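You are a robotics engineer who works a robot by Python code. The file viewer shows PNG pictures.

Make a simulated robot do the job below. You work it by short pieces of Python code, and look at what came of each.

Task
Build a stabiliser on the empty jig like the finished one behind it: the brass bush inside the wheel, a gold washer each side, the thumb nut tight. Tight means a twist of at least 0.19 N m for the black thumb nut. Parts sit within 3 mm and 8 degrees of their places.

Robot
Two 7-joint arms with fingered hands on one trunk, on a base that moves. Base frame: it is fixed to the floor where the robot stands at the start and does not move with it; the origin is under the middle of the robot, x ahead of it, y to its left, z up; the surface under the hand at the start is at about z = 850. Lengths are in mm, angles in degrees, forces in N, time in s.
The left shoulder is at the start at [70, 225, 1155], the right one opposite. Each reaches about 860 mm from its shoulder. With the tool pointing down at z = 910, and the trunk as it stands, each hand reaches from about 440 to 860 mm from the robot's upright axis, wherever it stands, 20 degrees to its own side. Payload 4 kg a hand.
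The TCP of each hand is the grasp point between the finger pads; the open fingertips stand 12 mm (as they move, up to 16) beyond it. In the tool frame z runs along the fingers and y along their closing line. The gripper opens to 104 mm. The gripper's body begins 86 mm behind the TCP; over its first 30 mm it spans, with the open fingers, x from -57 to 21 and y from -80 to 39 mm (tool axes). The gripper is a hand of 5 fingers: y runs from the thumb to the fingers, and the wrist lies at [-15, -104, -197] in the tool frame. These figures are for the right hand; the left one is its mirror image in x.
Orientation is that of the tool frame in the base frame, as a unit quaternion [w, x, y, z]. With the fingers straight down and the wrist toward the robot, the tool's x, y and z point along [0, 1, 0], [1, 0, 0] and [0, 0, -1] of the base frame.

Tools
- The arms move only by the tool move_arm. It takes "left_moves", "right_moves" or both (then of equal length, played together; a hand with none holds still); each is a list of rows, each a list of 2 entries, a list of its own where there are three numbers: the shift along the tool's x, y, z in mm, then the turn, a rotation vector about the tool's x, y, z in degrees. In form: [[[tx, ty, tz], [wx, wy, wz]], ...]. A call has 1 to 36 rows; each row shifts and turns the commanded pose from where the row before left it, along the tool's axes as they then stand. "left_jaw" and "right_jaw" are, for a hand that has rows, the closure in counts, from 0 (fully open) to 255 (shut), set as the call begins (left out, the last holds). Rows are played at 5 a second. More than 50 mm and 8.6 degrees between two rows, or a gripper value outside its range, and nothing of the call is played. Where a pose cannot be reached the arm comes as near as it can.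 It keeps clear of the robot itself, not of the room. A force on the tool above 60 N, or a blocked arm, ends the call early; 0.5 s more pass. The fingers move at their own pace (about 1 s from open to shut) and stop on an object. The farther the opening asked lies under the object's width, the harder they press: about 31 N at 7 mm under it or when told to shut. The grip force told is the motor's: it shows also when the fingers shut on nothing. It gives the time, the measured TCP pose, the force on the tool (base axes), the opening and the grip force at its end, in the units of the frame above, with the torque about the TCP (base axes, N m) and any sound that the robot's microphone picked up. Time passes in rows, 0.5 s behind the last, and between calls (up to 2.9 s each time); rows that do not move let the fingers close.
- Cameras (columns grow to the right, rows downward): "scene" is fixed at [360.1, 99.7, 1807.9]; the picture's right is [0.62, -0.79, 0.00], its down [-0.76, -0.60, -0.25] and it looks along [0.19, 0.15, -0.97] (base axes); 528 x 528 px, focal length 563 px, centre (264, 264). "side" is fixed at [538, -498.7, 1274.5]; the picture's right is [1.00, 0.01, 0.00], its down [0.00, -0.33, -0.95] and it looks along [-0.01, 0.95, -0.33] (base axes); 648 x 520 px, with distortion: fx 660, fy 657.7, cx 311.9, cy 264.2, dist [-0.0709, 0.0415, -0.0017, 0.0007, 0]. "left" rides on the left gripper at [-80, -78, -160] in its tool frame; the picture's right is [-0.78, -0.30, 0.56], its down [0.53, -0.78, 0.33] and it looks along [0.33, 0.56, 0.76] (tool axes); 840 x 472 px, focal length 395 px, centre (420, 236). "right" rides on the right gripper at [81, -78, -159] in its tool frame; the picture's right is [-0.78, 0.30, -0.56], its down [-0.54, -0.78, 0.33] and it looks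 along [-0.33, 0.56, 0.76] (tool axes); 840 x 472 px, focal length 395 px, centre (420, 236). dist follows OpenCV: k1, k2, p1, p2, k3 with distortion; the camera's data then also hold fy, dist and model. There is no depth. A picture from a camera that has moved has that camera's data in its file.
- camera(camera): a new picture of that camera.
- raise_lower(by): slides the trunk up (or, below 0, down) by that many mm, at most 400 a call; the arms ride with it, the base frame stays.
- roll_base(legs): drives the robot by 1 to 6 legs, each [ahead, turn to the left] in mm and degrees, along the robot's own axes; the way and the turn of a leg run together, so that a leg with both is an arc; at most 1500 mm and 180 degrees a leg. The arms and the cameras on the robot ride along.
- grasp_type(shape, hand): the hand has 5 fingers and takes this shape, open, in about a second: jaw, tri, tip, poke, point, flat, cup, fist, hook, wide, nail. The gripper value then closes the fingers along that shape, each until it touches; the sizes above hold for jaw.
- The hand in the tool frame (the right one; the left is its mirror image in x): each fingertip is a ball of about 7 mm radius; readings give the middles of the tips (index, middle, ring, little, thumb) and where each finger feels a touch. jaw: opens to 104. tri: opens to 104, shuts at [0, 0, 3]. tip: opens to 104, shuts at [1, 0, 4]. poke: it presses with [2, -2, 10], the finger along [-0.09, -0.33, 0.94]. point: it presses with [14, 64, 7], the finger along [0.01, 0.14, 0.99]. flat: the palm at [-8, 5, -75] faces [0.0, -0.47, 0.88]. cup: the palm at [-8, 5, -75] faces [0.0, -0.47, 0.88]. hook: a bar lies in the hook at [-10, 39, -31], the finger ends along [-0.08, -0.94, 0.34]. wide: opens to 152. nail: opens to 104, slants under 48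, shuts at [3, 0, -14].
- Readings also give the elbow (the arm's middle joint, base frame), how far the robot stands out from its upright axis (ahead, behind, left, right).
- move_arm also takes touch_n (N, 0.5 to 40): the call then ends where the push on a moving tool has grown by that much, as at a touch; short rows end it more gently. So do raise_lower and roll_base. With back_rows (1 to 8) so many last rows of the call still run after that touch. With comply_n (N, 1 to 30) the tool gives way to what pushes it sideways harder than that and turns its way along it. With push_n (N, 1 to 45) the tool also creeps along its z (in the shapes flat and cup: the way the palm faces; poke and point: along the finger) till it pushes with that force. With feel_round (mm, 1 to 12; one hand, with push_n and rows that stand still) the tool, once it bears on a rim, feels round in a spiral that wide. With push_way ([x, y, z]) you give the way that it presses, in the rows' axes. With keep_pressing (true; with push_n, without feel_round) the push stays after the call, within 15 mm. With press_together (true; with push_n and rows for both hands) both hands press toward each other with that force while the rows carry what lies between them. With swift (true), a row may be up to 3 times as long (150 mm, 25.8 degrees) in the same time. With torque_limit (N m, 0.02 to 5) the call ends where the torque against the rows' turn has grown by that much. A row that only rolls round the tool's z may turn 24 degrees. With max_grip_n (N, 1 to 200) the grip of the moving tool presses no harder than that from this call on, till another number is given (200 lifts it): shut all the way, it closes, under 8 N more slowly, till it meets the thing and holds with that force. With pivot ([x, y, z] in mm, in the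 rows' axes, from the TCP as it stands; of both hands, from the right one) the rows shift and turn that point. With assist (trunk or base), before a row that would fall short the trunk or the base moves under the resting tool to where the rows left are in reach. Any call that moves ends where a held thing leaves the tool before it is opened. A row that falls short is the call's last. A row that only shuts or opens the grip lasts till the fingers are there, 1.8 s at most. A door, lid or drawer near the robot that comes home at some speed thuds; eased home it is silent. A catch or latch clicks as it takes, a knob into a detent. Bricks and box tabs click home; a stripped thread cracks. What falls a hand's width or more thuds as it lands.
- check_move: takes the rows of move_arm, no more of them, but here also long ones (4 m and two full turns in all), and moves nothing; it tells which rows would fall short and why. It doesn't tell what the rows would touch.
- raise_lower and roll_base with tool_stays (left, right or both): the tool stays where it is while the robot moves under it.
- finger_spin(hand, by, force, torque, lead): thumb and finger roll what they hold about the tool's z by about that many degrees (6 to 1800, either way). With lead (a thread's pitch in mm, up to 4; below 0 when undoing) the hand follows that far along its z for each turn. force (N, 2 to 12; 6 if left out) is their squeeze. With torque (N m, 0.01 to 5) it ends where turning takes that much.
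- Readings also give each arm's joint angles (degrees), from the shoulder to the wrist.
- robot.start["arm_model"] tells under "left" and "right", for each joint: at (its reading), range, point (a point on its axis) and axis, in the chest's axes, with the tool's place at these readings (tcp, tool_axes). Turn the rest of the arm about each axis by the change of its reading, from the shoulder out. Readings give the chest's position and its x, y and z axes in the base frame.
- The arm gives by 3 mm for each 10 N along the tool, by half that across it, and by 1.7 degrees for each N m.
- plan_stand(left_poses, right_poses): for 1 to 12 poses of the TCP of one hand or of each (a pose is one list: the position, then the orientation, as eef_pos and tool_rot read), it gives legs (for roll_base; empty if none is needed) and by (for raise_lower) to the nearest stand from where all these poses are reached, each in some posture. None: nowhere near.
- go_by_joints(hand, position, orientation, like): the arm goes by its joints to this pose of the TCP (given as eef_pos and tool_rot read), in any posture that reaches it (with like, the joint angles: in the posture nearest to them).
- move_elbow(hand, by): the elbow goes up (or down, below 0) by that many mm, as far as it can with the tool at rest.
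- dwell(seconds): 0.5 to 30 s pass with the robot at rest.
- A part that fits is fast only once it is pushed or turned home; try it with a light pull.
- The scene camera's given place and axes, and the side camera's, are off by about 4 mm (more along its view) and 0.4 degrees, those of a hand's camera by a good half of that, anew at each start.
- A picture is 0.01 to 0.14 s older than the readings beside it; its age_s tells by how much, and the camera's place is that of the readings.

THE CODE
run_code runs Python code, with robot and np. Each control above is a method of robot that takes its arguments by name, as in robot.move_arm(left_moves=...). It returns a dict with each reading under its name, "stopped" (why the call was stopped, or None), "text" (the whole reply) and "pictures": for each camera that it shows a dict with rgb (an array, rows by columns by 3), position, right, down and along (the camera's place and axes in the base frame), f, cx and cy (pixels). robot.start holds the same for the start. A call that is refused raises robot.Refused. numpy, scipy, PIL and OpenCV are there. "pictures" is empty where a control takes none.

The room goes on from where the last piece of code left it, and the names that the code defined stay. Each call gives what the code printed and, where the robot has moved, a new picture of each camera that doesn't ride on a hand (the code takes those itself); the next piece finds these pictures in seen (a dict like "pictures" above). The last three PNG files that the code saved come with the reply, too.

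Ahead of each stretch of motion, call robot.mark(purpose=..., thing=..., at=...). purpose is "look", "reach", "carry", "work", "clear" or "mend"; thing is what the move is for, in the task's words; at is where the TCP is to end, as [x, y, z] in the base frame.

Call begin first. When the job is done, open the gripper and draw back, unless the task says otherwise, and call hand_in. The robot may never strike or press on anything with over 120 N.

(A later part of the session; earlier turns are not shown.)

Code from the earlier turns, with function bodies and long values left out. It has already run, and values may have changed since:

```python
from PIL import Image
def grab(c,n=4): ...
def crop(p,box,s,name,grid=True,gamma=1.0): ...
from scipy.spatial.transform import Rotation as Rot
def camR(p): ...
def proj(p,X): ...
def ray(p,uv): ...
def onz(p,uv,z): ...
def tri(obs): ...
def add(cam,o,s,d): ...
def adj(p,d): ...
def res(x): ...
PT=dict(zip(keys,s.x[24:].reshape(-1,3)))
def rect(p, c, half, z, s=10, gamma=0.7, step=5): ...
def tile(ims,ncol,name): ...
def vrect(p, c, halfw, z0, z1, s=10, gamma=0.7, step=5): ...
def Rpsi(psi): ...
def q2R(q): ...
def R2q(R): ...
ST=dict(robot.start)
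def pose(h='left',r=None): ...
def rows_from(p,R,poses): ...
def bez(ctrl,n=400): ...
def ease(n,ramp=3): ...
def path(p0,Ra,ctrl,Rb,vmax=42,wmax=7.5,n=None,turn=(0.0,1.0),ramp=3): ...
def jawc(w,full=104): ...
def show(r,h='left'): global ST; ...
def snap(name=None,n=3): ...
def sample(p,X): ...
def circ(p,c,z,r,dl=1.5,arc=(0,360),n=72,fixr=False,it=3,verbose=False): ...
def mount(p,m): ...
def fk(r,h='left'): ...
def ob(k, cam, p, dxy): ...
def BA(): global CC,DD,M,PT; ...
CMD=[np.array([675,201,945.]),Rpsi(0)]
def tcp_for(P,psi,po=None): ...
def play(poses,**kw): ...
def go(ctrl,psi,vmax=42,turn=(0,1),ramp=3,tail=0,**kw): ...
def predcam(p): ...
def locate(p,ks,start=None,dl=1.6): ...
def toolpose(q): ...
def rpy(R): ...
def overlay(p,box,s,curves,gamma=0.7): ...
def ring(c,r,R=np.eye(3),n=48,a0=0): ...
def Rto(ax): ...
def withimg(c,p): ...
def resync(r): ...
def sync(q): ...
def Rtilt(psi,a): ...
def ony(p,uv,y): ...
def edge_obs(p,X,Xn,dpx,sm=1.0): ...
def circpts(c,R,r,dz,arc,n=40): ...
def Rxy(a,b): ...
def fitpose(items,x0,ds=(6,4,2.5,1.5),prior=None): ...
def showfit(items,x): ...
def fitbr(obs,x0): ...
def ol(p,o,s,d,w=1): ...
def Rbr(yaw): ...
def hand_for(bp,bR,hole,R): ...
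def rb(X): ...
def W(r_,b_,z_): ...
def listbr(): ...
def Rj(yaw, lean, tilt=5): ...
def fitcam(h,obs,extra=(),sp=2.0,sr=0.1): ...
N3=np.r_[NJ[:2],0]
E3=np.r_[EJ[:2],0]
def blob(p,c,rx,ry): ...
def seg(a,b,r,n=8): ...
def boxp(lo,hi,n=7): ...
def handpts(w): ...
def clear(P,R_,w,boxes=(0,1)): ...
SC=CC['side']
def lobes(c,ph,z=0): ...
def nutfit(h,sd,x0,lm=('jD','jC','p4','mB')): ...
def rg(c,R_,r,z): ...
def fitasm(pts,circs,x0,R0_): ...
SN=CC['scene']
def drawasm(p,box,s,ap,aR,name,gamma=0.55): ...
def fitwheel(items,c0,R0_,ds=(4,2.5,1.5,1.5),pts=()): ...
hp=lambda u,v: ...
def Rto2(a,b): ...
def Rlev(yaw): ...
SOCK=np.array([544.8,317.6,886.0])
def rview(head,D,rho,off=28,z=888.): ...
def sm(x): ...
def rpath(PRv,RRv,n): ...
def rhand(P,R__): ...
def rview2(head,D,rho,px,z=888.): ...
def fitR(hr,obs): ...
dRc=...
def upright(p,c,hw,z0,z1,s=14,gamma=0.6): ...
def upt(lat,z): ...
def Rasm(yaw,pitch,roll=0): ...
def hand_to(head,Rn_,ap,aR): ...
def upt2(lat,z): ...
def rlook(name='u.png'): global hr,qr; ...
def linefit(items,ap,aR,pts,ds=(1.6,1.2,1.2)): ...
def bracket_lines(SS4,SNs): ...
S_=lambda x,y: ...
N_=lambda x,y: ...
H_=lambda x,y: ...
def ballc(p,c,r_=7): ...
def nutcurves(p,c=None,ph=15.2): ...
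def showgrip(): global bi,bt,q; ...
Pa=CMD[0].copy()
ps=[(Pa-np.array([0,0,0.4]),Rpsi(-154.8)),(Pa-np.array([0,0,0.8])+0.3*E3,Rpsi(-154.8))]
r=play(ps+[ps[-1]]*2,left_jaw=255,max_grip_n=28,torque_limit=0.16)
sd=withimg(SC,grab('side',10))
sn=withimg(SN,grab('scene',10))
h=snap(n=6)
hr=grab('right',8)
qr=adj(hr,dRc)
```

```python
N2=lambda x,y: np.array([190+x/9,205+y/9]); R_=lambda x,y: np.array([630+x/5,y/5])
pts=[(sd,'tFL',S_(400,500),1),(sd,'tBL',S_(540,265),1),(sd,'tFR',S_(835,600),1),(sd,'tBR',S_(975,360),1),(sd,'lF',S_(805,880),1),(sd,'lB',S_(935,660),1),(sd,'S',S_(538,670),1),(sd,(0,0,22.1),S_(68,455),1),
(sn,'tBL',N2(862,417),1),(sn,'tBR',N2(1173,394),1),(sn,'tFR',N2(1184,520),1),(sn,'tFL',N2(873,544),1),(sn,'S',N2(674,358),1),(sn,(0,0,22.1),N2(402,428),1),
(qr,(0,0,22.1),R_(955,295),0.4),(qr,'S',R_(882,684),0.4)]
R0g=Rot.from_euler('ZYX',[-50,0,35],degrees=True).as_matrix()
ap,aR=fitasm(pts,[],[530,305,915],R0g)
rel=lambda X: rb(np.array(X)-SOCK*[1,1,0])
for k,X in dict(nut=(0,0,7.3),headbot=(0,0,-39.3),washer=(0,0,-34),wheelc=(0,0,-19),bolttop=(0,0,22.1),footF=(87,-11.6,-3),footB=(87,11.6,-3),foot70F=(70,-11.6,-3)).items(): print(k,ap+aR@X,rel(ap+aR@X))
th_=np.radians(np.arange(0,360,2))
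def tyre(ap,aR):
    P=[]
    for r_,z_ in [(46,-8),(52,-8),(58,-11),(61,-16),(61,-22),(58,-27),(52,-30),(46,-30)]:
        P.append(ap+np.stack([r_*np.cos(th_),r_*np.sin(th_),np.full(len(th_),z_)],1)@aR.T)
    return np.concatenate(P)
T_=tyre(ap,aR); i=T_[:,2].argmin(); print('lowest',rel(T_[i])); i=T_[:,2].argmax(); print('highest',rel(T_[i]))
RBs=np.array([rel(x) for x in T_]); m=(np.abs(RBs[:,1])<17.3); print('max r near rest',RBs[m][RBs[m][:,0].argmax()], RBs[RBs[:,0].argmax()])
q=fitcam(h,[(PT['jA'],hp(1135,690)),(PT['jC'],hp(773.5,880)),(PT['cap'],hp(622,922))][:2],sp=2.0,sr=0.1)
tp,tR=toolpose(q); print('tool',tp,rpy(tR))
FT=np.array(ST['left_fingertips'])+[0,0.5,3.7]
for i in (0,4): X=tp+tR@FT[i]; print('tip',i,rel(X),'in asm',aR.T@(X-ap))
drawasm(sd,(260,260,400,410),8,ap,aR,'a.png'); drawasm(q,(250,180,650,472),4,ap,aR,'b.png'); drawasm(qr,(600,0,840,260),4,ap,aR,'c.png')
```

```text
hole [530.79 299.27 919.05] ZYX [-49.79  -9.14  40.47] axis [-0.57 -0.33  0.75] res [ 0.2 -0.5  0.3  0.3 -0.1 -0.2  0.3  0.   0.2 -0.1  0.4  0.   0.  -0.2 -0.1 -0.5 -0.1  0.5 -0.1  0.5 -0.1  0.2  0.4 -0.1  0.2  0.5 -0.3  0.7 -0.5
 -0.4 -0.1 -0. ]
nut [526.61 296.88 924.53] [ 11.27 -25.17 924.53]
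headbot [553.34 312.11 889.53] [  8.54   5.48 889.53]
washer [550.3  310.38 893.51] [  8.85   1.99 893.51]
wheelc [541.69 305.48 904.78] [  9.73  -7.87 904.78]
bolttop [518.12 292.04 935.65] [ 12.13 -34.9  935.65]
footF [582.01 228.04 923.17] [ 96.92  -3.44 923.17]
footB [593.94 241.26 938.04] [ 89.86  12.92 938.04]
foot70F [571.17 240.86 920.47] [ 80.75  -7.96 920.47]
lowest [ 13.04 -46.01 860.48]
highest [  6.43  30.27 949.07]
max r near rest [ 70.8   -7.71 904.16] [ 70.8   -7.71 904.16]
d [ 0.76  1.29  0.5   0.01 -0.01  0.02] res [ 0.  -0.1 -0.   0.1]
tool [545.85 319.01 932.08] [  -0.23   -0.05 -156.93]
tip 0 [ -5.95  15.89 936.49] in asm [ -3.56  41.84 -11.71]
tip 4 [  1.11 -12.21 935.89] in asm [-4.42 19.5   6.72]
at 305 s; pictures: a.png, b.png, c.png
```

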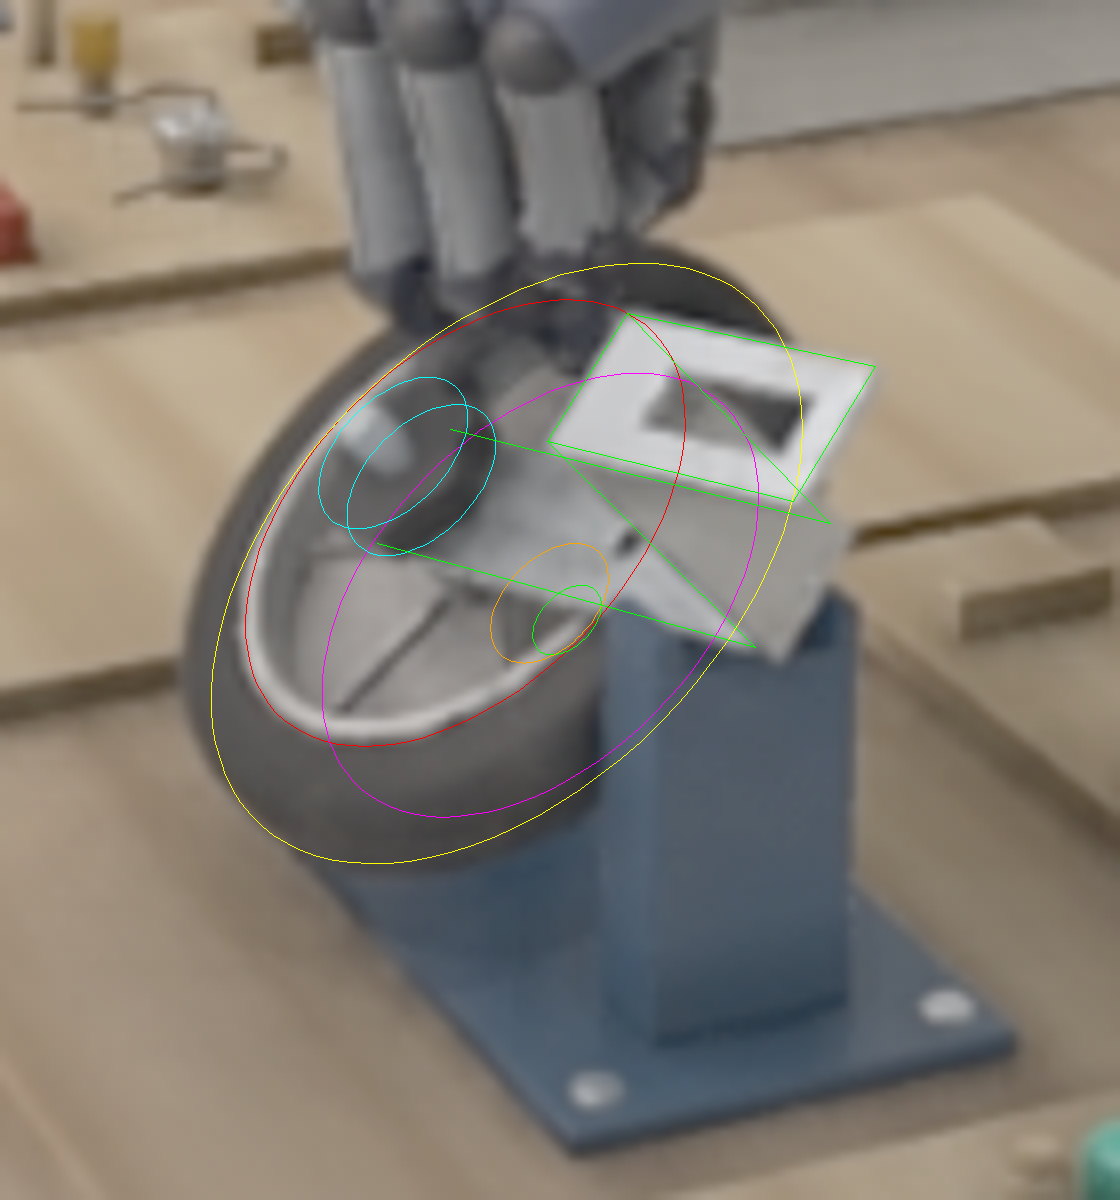

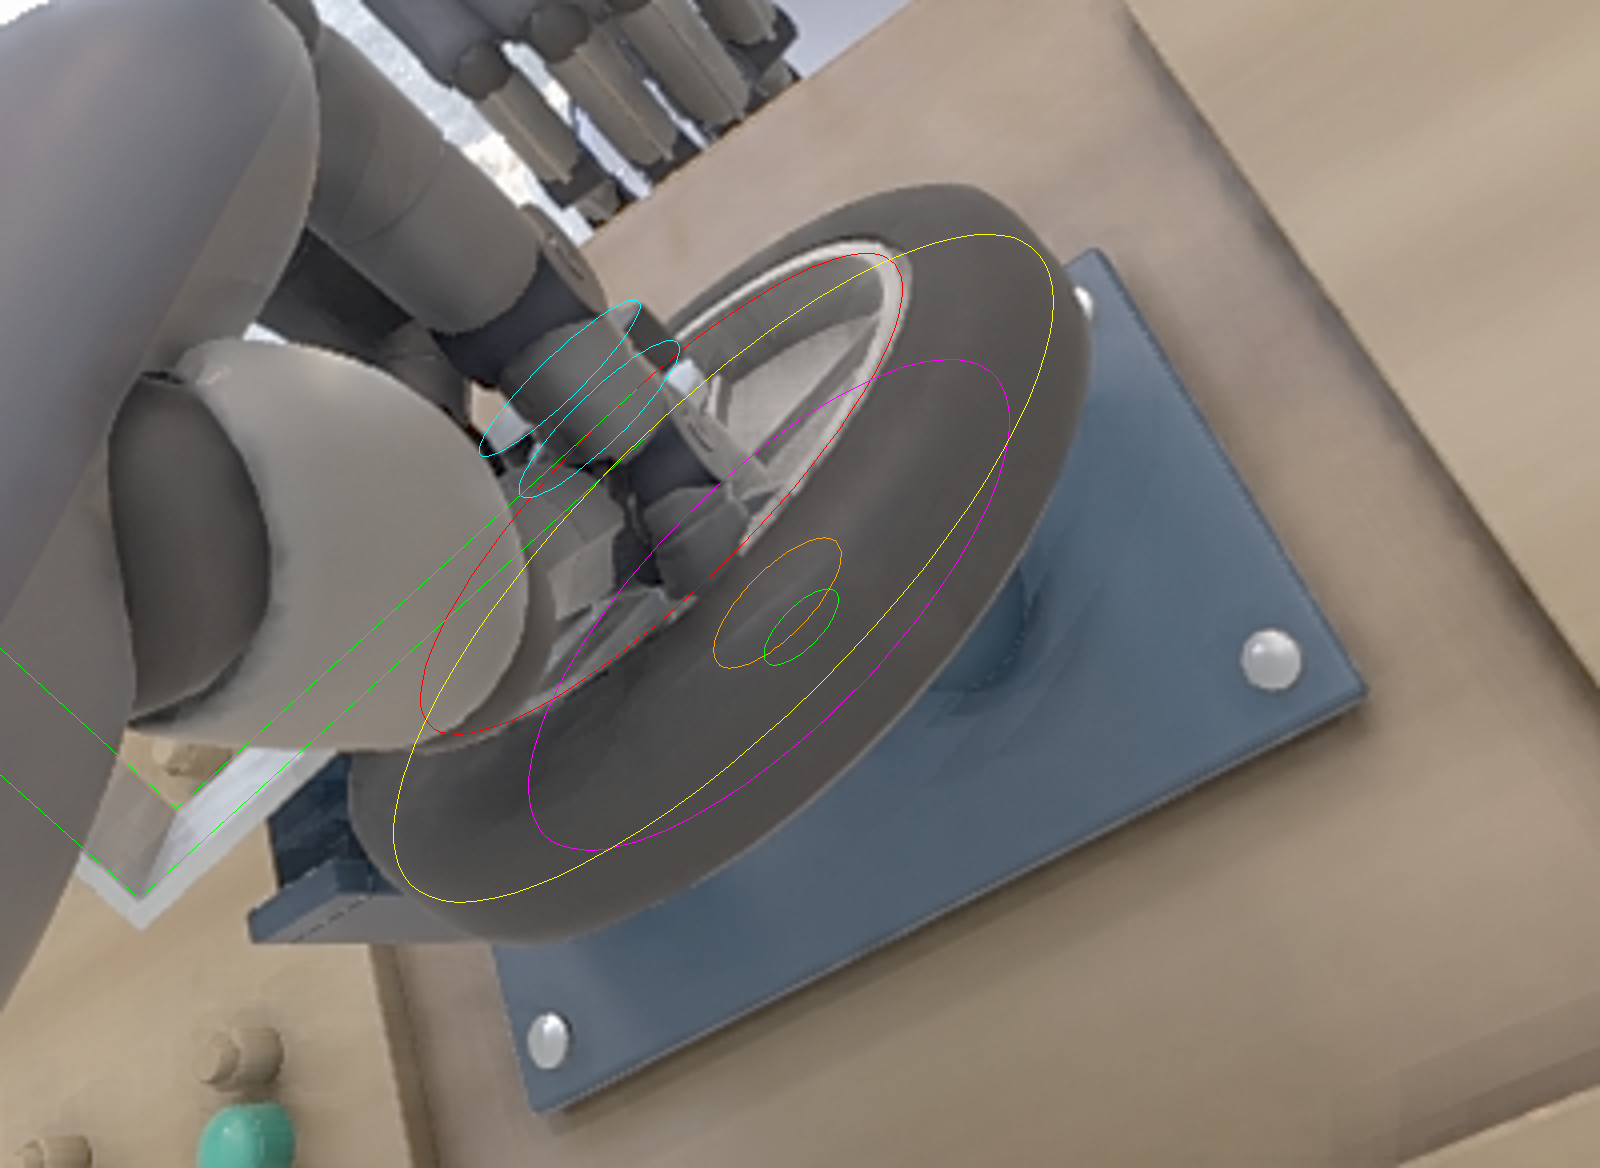

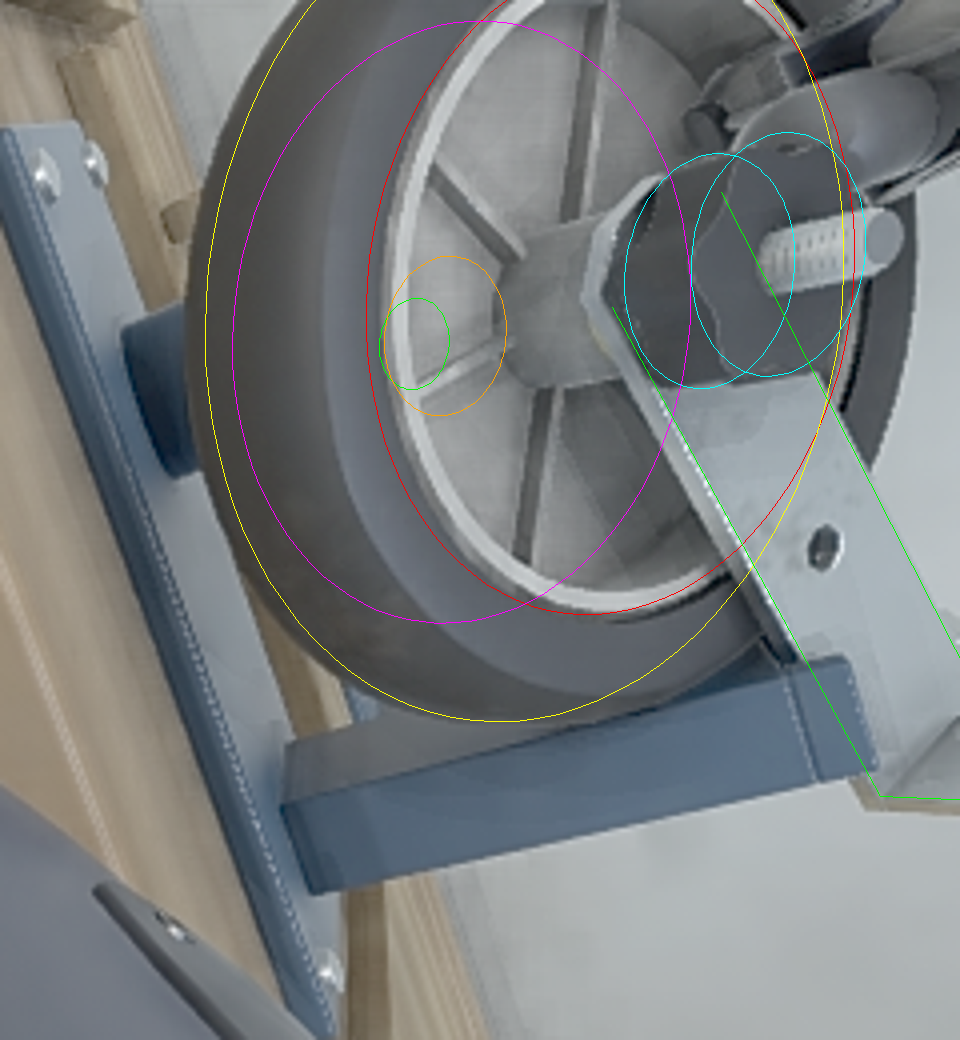

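```python
import time
Fs=[];Ts=[]
for i in range(25):
    c=robot.camera(camera='side')
    if i==0: print([k for k in c.keys()], c['text'][:1500])
    if 'left_force' in c: Fs.append(c['left_force']); Ts.append(c['left_ft_torque'])
if Fs: print(np.mean(Fs,0),np.std(Fs,0),np.mean(Ts,0))
# bench edge and height
for uv in [(222,296),(300,316.5),(100,262)]:
    print(rel(onz(SN,np.array(uv,float),847)))
print({k:rel(v) for k,v in PT.items()})
am=robot.start['arm_model']
print([j['range'] for j in am['left']['joints']] if 'joints' in am['left'] else am['left'])
```

```text
['stopped', 'text', 'taken', 'pictures'] taken
[ -0.18 -92.23 847.  ]
[139.72 -94.76 847.  ]
[-225.65  -84.81  847.  ]
{'jA': array([-41.28,  31.06, 854.34]), 'jB': array([-41.25, -30.36, 853.55]), 'jC': array([ 95.89,  31.23, 854.39]), 'jD': array([ 95.76, -30.53, 853.86]), 'sock': array([ -0.12,   0.07, 885.97]), 'brB': array([105.01, 119.45, 857.74]), 'brS': array([153.01, 118.35, 857.82]), 'bolt': array([159.69,  70.25, 916.22]), 'nut': array([205.63,  65.94, 867.34]), 'refl': array([257.43,  69.76, 872.  ]), 'cap': array([161.53,  24.2 , 867.37]), 'w1': array([178.35, -49.93, 856.54]), 'bush': array([259.54, -49.68, 892.12]), 'p1': array([159.67, -49.6 , 867.42]), 'p2': array([209.57, -49.89, 868.56]), 'p3': array([214.53,  10.14, 867.94]), 'p4': array([159.64,   9.7 , 868.  ]), 'FL': array([130.37, -78.84, 853.25]), 'FR': array([284.27, -79.06, 854.3 ]), 'BR': array([283.94, 139.37, 854.1 ]), 'tBL': array([192.14, 129.27, 913.93]), 'tBR': array([244.96, 128.58, 913.69]), 'tFR': array([244.94, 105.58, 913.39]), 'tFL': array([192.19, 105.68, 913.61]), 'w2': array([232.46,   2.85, 857.01]), 'hub': array([-142.8 ,   -7.32,  879.62]), 'mcap': array([ 69.94, 249.16, 945.47]), 'mrefl': array([117.87, 249.25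, 928.6 ]), 'mB': array([ 29.04, 219.32, 853.15]), 'mD': array([165.99, 218.69, 853.71]), 'mC': array([166.61, 280.85, 854.11])}
{'at': [55.68, 78.65, -10.43, 118.34, 84.44, -102.58, 30.58], 'range': [[-66.0, 170.0], [-23.0, 147.0], [-147.0, 147.0], [2.0, 144.0], [-164.0, 164.0], [-115.0, 115.0], [-172.0, 172.0]], 'point': [[69.8, 154.8, 0.1], [69.8, 224.8, 0.1], [85.9, 321.9, -10.8], [137.5, 547.6, -22.2], [200.5, 515.3, 50.0], [314.3, 410.5, 193.3], [347.4, 410.5, 149.4]], 'axis': [[0.0, -1.0, -0.0002], [0.5637, -0.0002, 0.826], [-0.1626, -0.9804, 0.1108], [0.6944, -0.1935, -0.6931], [-0.5398, 0.4968, -0.6796], [-0.4063, -0.8608, -0.3065], [-0.602, -0.0002, 0.7985]], 'slides': [False, False, False, False, False, False, False], 'tcp': [418.8, 395.6, -4.0], 'tool_axes': [[0.0001, 1.0, 0.0003], [1.0, -0.0001, 0.0002], [0.0002, 0.0003, -1.0]]}
at 309 s; pictures: none, as the robot has not moved
```

```python
robot.mark(purpose="mend",thing="wheel",at=[546,319,932])
r=show(robot.dwell(seconds=1.5))
F=np.array(r['left_mean force']) if 'left_mean force' in r else None
print([k for k in r if 'force' in k], rb(np.array(r['left_force'])))
sd2=withimg(SC,grab('side',10)); h2=snap(n=6)
print(np.abs(sd2['rgb'].astype(float)-sd['rgb'])[280:380,270:380].mean())
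crop(h2,(340,220,520,400),6,'a.png',gamma=0.55)
hr=grab('right',8); crop(hr,(720,0,840,100),10,'b.png',gamma=0.6)
```

```text
t 311.0 stop None | pos [546.  317.6 929.5] rpy [  -0.16    0.03 -156.9 ] F [-0.1, -0.2, 1.5] T [0.01, -0.03, 0.0] w 11.7 gf 28.7
    left_mean force: [-0.42, 0.22, 2.01]
    left_fingertips: [[-5.5, -14.7, -8.1], [9.3, -2.0, -58.4], [25.4, -3.8, -66.7], [36.6, -4.2, -70.6], [2.3, 13.2, -7.5]]
    left_touch: [[-6.9, -15.1, -5.1], -, -, -, -]
['left_force', 'left_mean force', 'left_grip_force', 'right_force', 'right_mean force', 'right_grip_force'] [ 0.14 -0.17  1.5 ]
0.4763636363636364
at 314 s; pictures: scene, side, a.png, b.png
```

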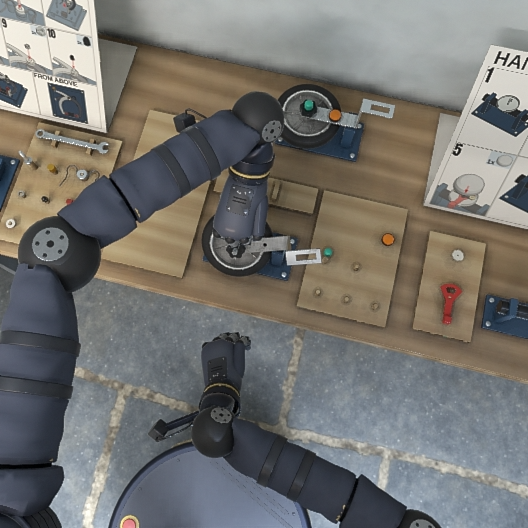

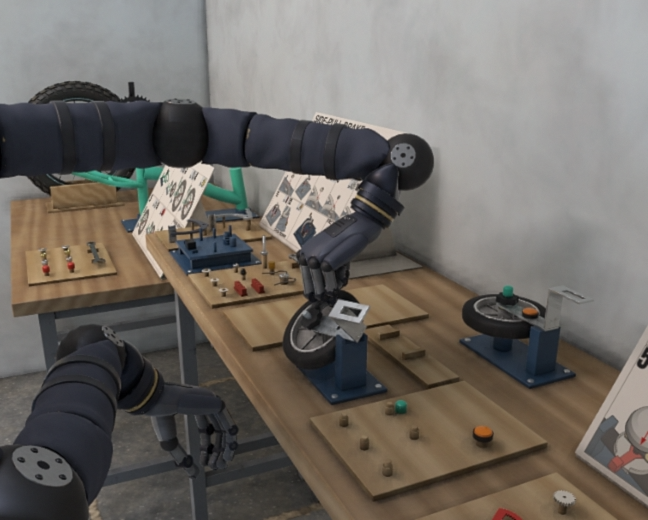

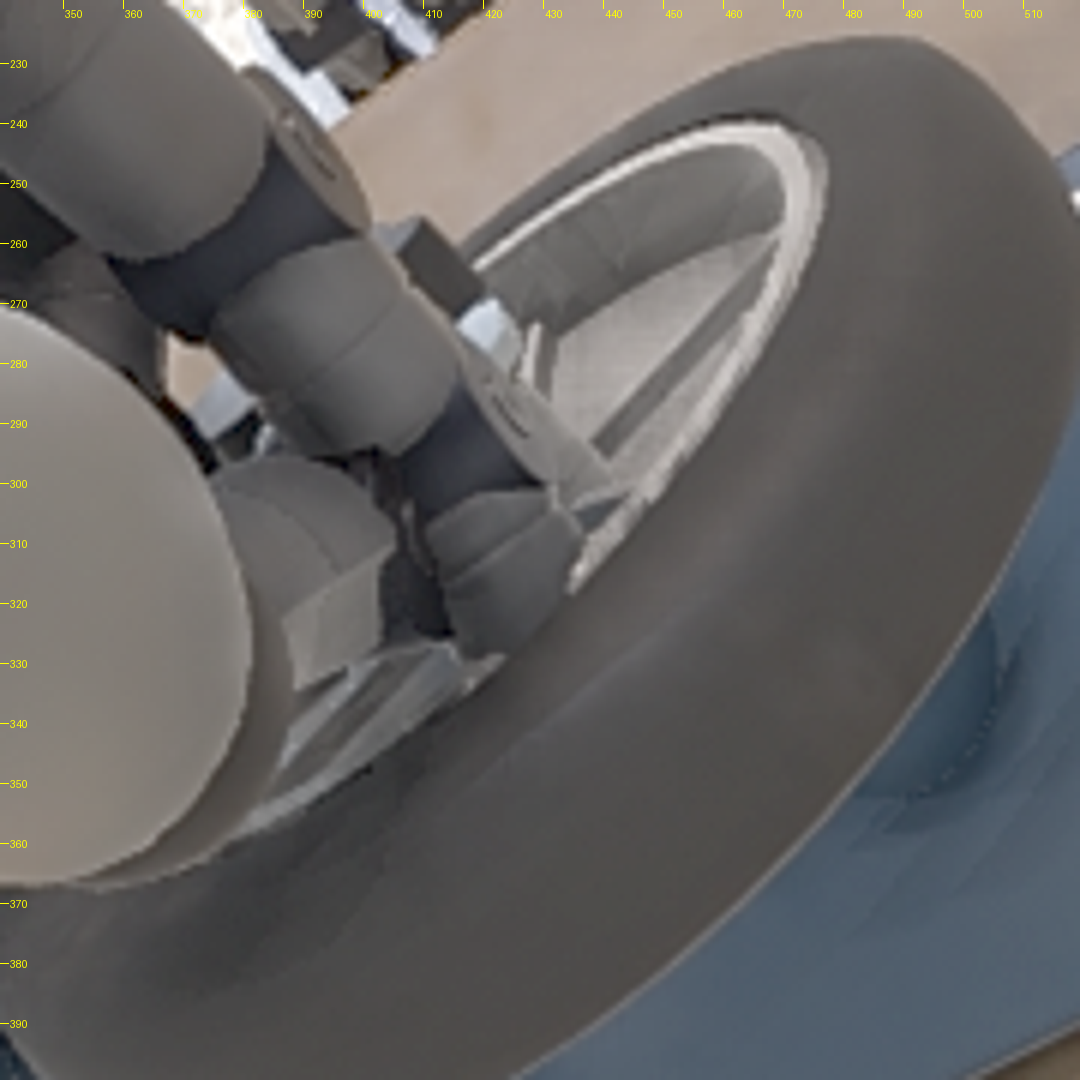

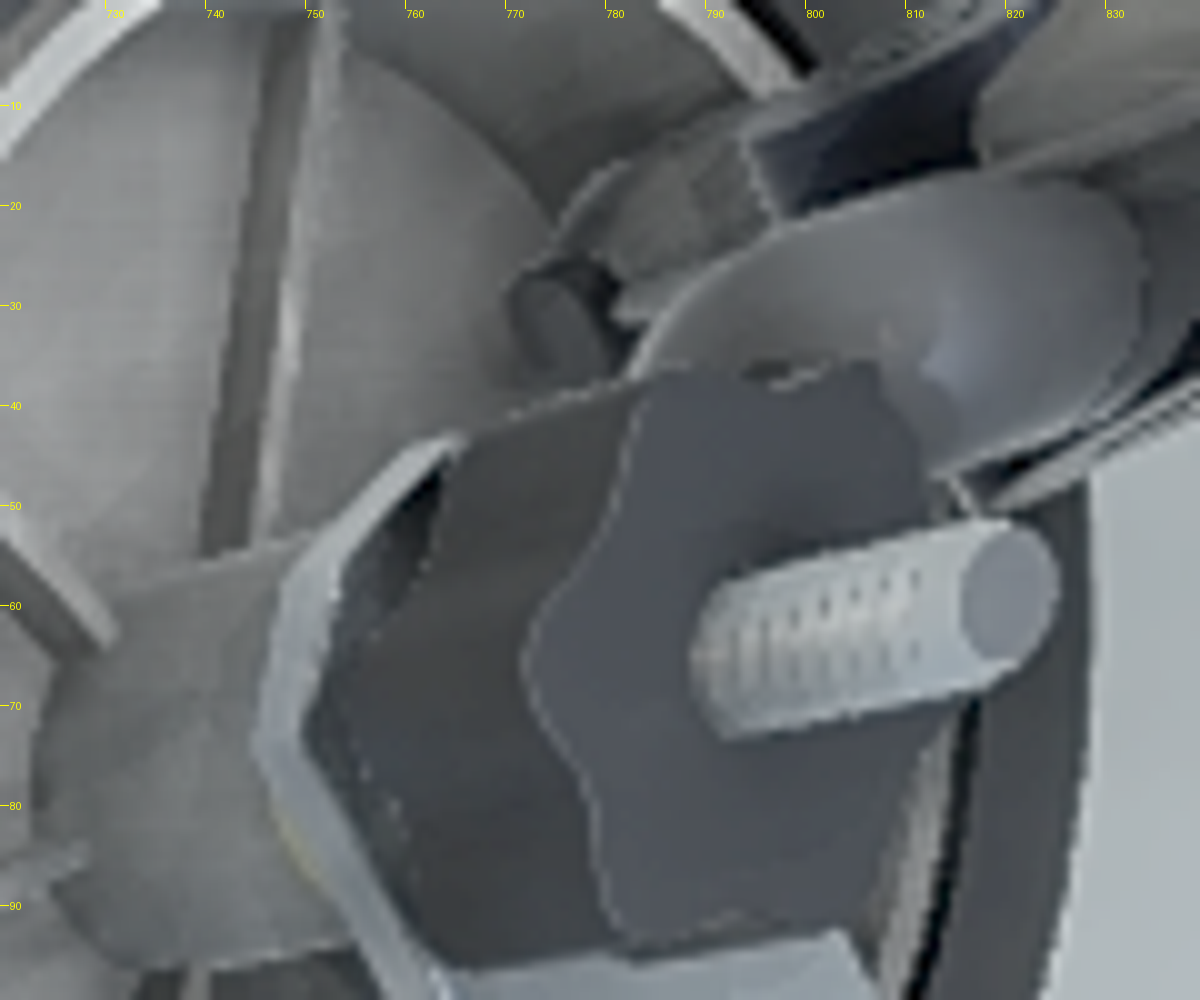

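```python
W=lambda r_,b_,z_: np.array([SOCK[0],SOCK[1],0])+r_*E3+b_*N3+np.array([0,0,z_])
P0=ap+aR@[0,-7,-39.3]; P1=ap+aR@[59,-11.6,-3]
ax=(P1-P0)/np.linalg.norm(P1-P0); print(rel(P0),rel(P1))
def rotabout(p,R,P,axis,deg):
    Q=Rot.from_rotvec(np.radians(deg)*axis).as_matrix(); return P+Q@(p-P),Q@R
for d in (0,4,8,12,14,16,20):
    p_,R2=rotabout(ap,aR,P0,ax,d); T_=np.array([rel(x) for x in tyre(p_,R2)]); i=T_[:,2].argmin()
    onpl=T_[(np.abs(T_[:,1])<39)]
    print(d,'tilt',round(np.degrees(np.arccos(R2[2,2])),1),'low',T_[i],'low over plate',round(onpl[:,2].min(),1),'rmax',round(T_[np.abs(T_[:,1])<17.3][:,0].max(),1),'hub',rel(p_+R2@[0,-13,-32]),'nut',rel(p_+R2@[0,0,7.3]),'lF',rel(p_+R2@[90,-11.6,-3]))
# plate outline from the left camera
for uv in [(1184,708),(770,916),(1048,485)]:
    print(rel(onz(q,hp(*uv),852.3)))
CMD[0],CMD[1]=tp.copy(),tR.copy()
ps=[rotabout(CMD[0],CMD[1],P0,ax,d) for d in (0.5,1.5,3,4.5,6,7.5,8.5,9)]
print(robot.check_move(left_moves=rows_from(CMD[0],CMD[1],ps))['text'][:300])
```

```text
[ 10.67   0.54 885.04] [ 70.29 -10.88 918.73]
0 tilt 41.3 low [ 13.04 -46.01 860.48] low over plate 862.4 rmax 70.8 hub [ 12.92  -8.49 886.68] nut [ 11.27 -25.17 924.53] lF [ 99.77  -2.64 923.65]
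4 tilt 44.7 low [ 12.87 -44.57 857.76] low over plate 859.8 rmax 70.9 hub [ 13.21  -8.49 886.17] nut [ 11.73 -27.46 922.93] lF [ 99.42  -1.97 924.5 ]
8 tilt 48.0 low [ 14.7  -42.75 855.15] low over plate 857.4 rmax 71.0 hub [ 13.51  -8.45 885.66] nut [ 12.29 -29.63 921.2 ] lF [ 99.03  -1.36 925.39]
12 tilt 51.3 low [ 14.49 -41.02 852.64] low over plate 853.7 rmax 71.1 hub [ 13.81  -8.37 885.15] nut [ 12.95 -31.68 919.35] lF [ 98.62  -0.82 926.3 ]
14 tilt 53.0 low [ 15.37 -39.96 851.43] low over plate 851.8 rmax 71.2 hub [ 13.96  -8.32 884.91] nut [ 13.31 -32.65 918.38] lF [ 98.4   -0.58 926.77]
16 tilt 54.6 low [ 14.25 -39.17 850.24] low over plate 850.3 rmax 71.2 hub [ 14.11  -8.25 884.66] nut [ 13.69 -33.59 917.39] lF [ 98.18  -0.35 927.24]
20 tilt 57.9 low [ 13.97 -37.23 847.98] low over plate 848.0 rmax 71.4 hub [ 14.41  -8.09 884.18] nut [ 14.51 -35.35 915.33] lF [ 97.71   0.05 928.2 ]
[-50.02  40.64 852.3 ]
[102.43  40.25 852.3 ]
[-49.62 -38.9  852.3 ]
every row is in reach
left fingertips at the last pose, as now bent (base frame): [[547.0, 327.0, 939.0], [537.0, 306.0, 987.0], [545.0, 292.0, 996.0], [551.0, 282.0, 1000.0], [527.0, 307.0, 936.0]]
at 316 s; pictures: scene, side
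```

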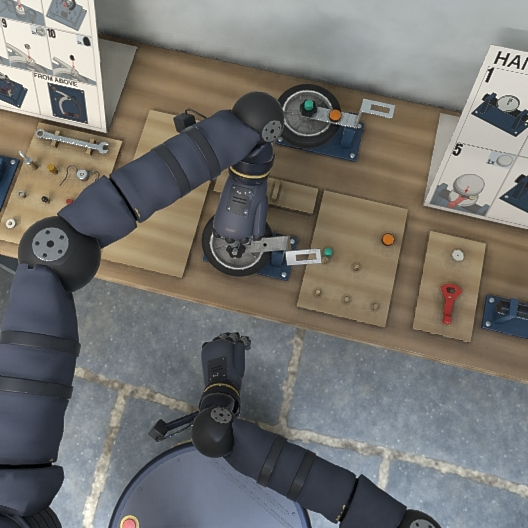

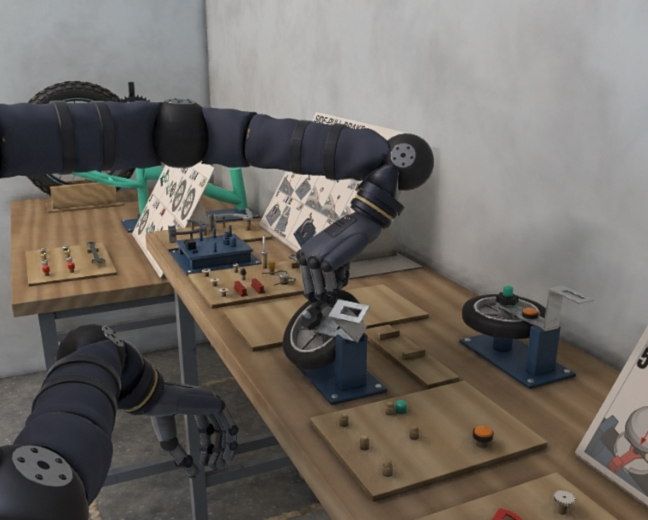

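```python
robot.mark(purpose="mend",thing="wheel",at=[float(v) for v in ps[-1][0]])
ap0,aR0=ap.copy(),aR.copy(); T0=(CMD[0].copy(),CMD[1].copy())
r=play(ps+[ps[-1]]*2)
sd=withimg(SC,grab('side',10)); hr=grab('right',8); qr=adj(hr,dRc); h=snap(n=6)
p_,R2=rotabout(ap0,aR0,P0,ax,9)
drawasm(sd,(260,260,400,410),8,p_,R2,'a.png'); drawasm(qr,(600,0,840,260),4,p_,R2,'b.png'); crop(h,(300,180,620,472),4,'c.png',gamma=0.55)
```

```text
t 317.7 stop None | pos [538.9 315.  930. ] rpy [   1.37    7.68 -152.6 ] F [-0.7, 1.6, 2.5] T [0.04, -0.02, 0.0] w 10.9 gf 27.6
    left_mean force: [-0.29, 2.07, 2.58]
    left_fingertips: [[-5.5, -14.7, -8.1], [9.3, -2.0, -58.4], [25.4, -3.8, -66.7], [36.6, -4.2, -70.6], [1.8, 13.0, -6.9]]
    left_touch: [[-6.8, -13.4, -5.5], -, -, -, -]
    left joints allow a turn about the tool's z of: [60.0, -270.0]
   cmd [538.85 316.92 931.42] fk [538.26 316.32 929.4 ]
at 320 s; pictures: scene, side, a.png, b.png, c.png
```

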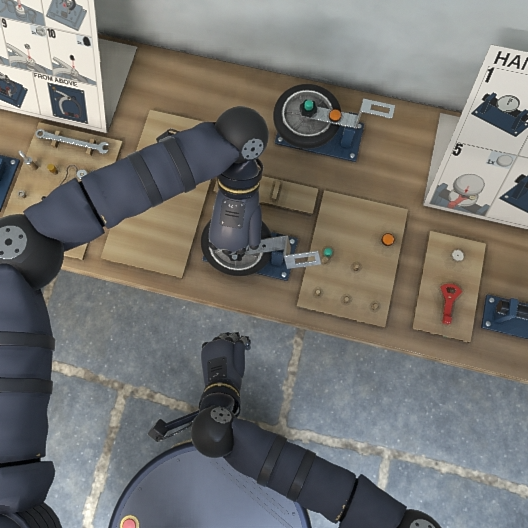

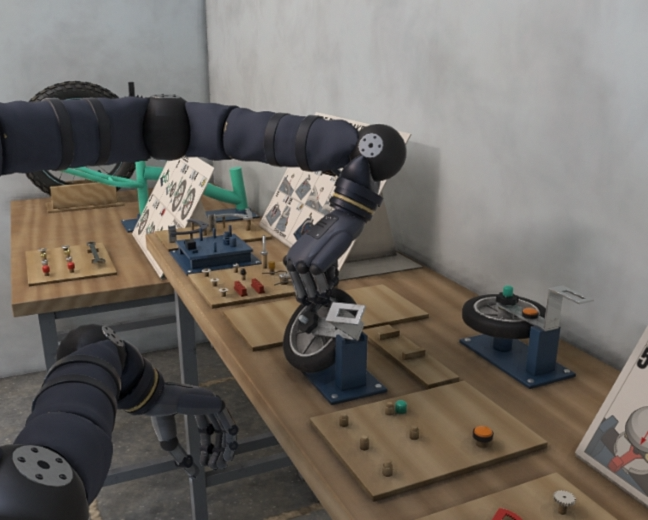

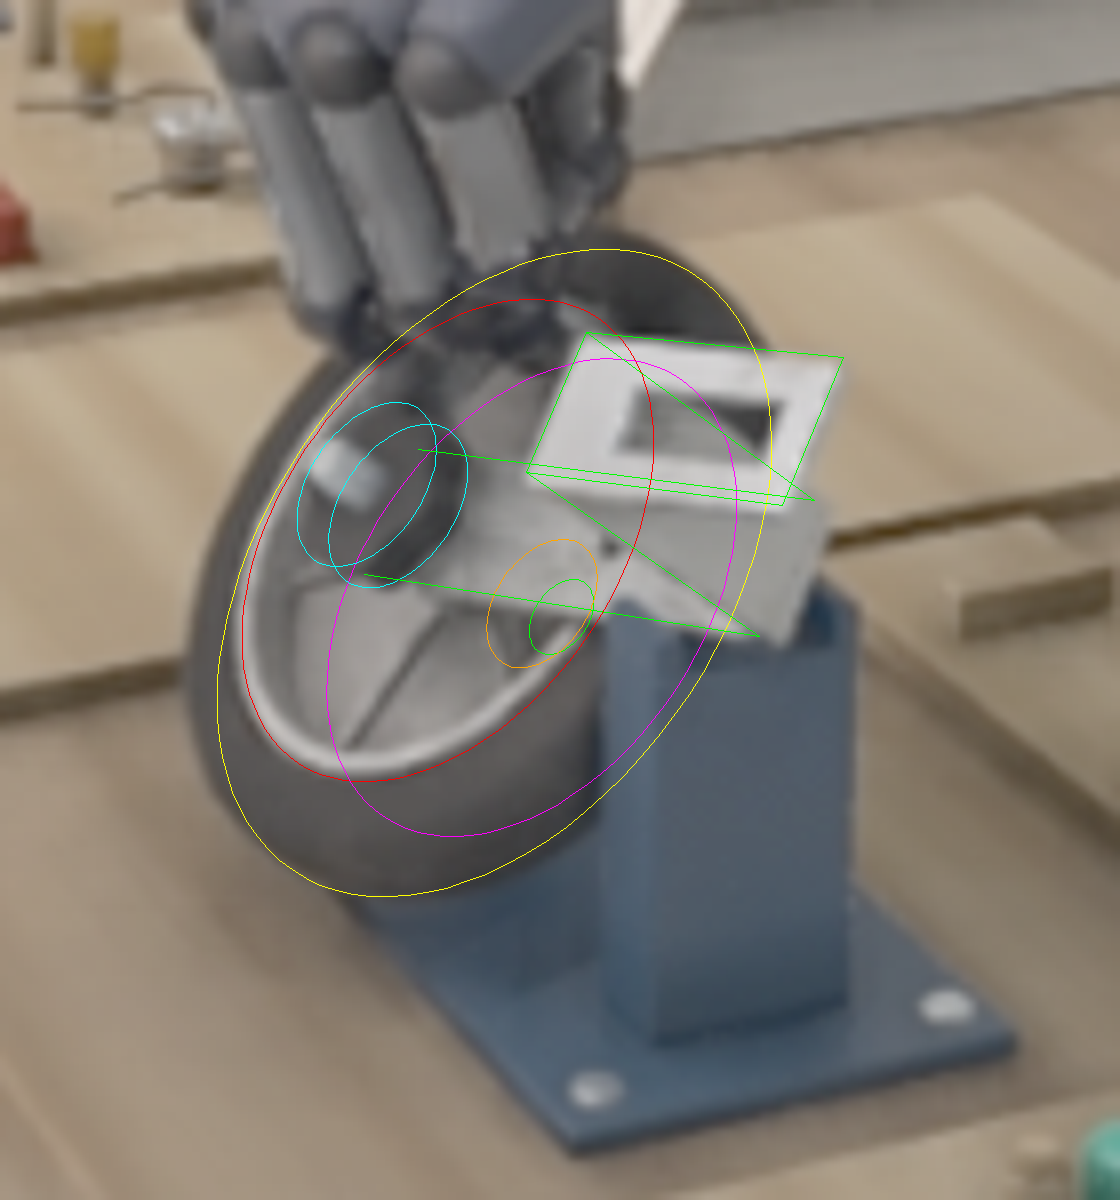

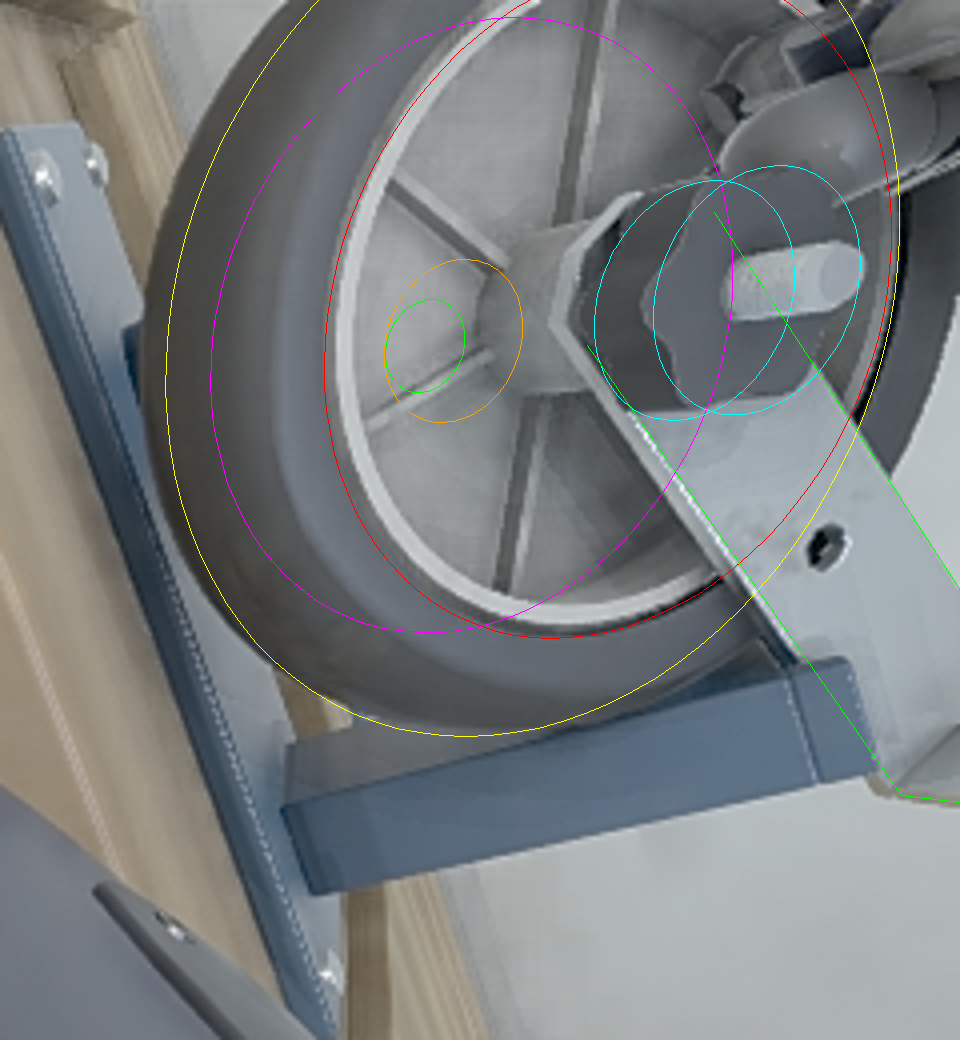

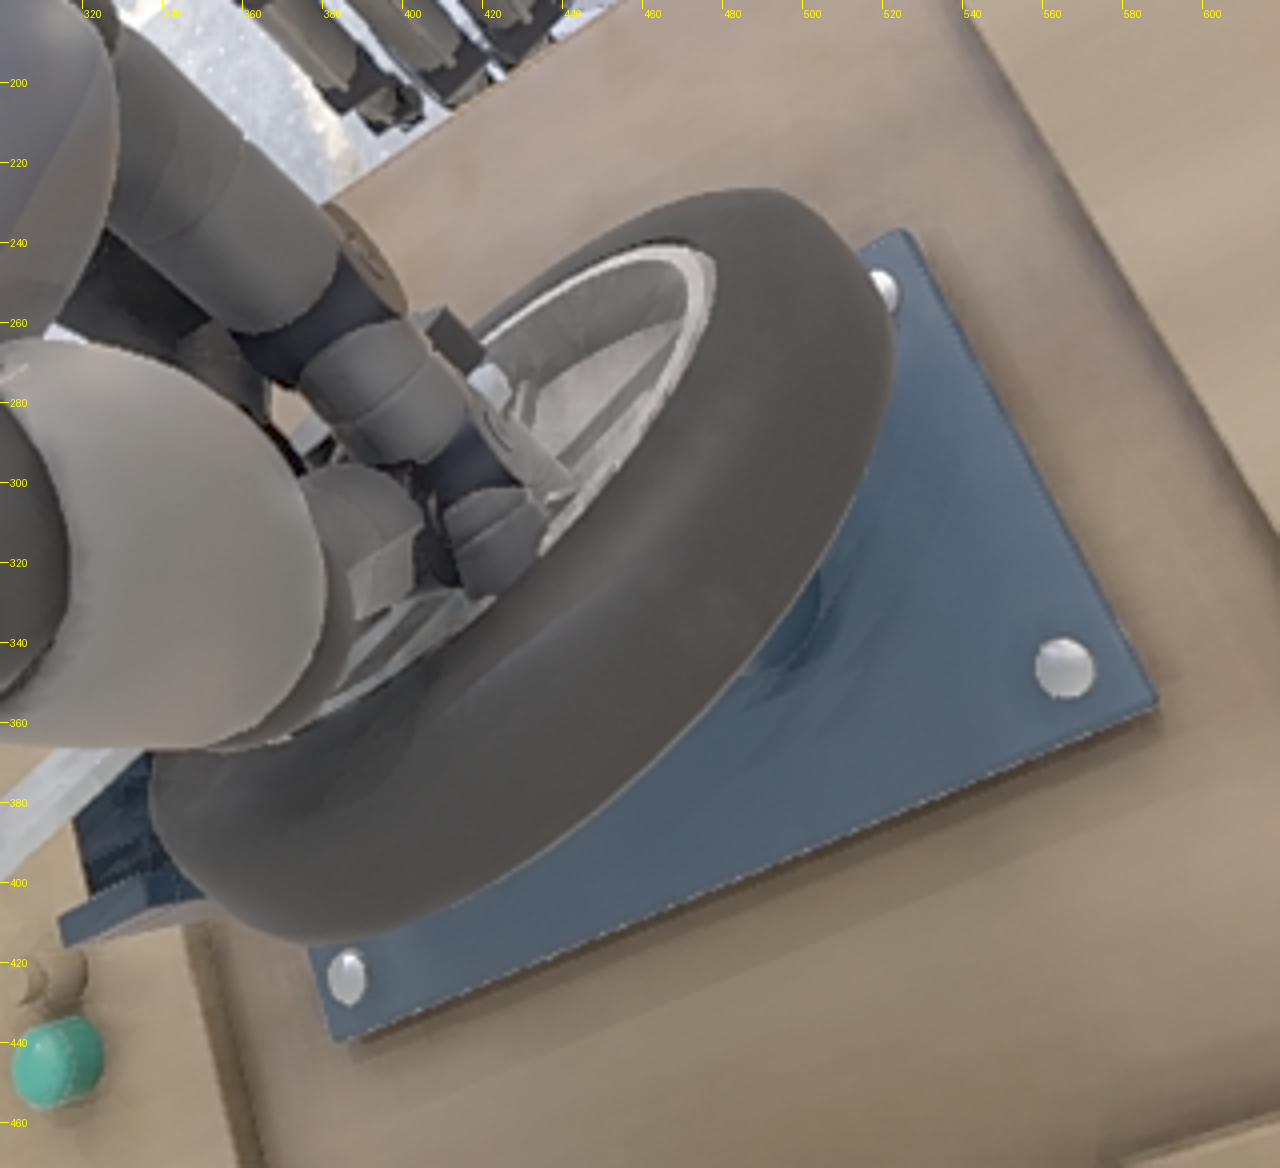

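```python
ps=[]
for d,l in [(9.7,0),(11,0.1),(12.3,0.3),(13.3,0.8),(14,1.6),(14,2.4)]:
    p_,R2=rotabout(ap0,aR0,P0,ax,d); t_,Rt_=rotabout(*T0,P0,ax,d)
    ps.append((t_+l*R2[:,2]-min(l,0.6)*E3,Rt_))
r=play(ps+[ps[-1]]*2)
sd=withimg(SC,grab('side',10)); hr=grab('right',8); qr=adj(hr,dRc); h=snap(n=6)
p_,R2=rotabout(ap0,aR0,P0,ax,13)
drawasm(sd,(260,260,400,410),8,p_,R2,'a.png'); drawasm(qr,(600,0,840,260),4,p_,R2,'b.png'); crop(h,(300,180,620,472),4,'c.png',gamma=0.55)
```

```text
t 323.4 stop None | pos [530.7 318.5 930.2] rpy [   2.57   11.84 -150.24] F [-6.5, 10.2, 1.3] T [-0.14, -0.08, -0.18] w 10.4 gf 28.0
    left_mean force: [-7.57, 10.92, 1.72]
    left_fingertips: [[-6.4, -17.9, -11.2], [9.6, -1.1, -58.6], [25.4, -3.8, -66.7], [36.6, -4.2, -70.6], [-1.8, 17.4, -10.7]]
    left_touch: [[-6.6, -16.1, -13.5], -, -, -, -]
    left joints allow a turn about the tool's z of: [70.0, -260.0]
   cmd [533.24 315.04 932.06] fk [528.89 317.07 930.22]
at 326 s; pictures: scene, side, a.png, b.png, c.png
```

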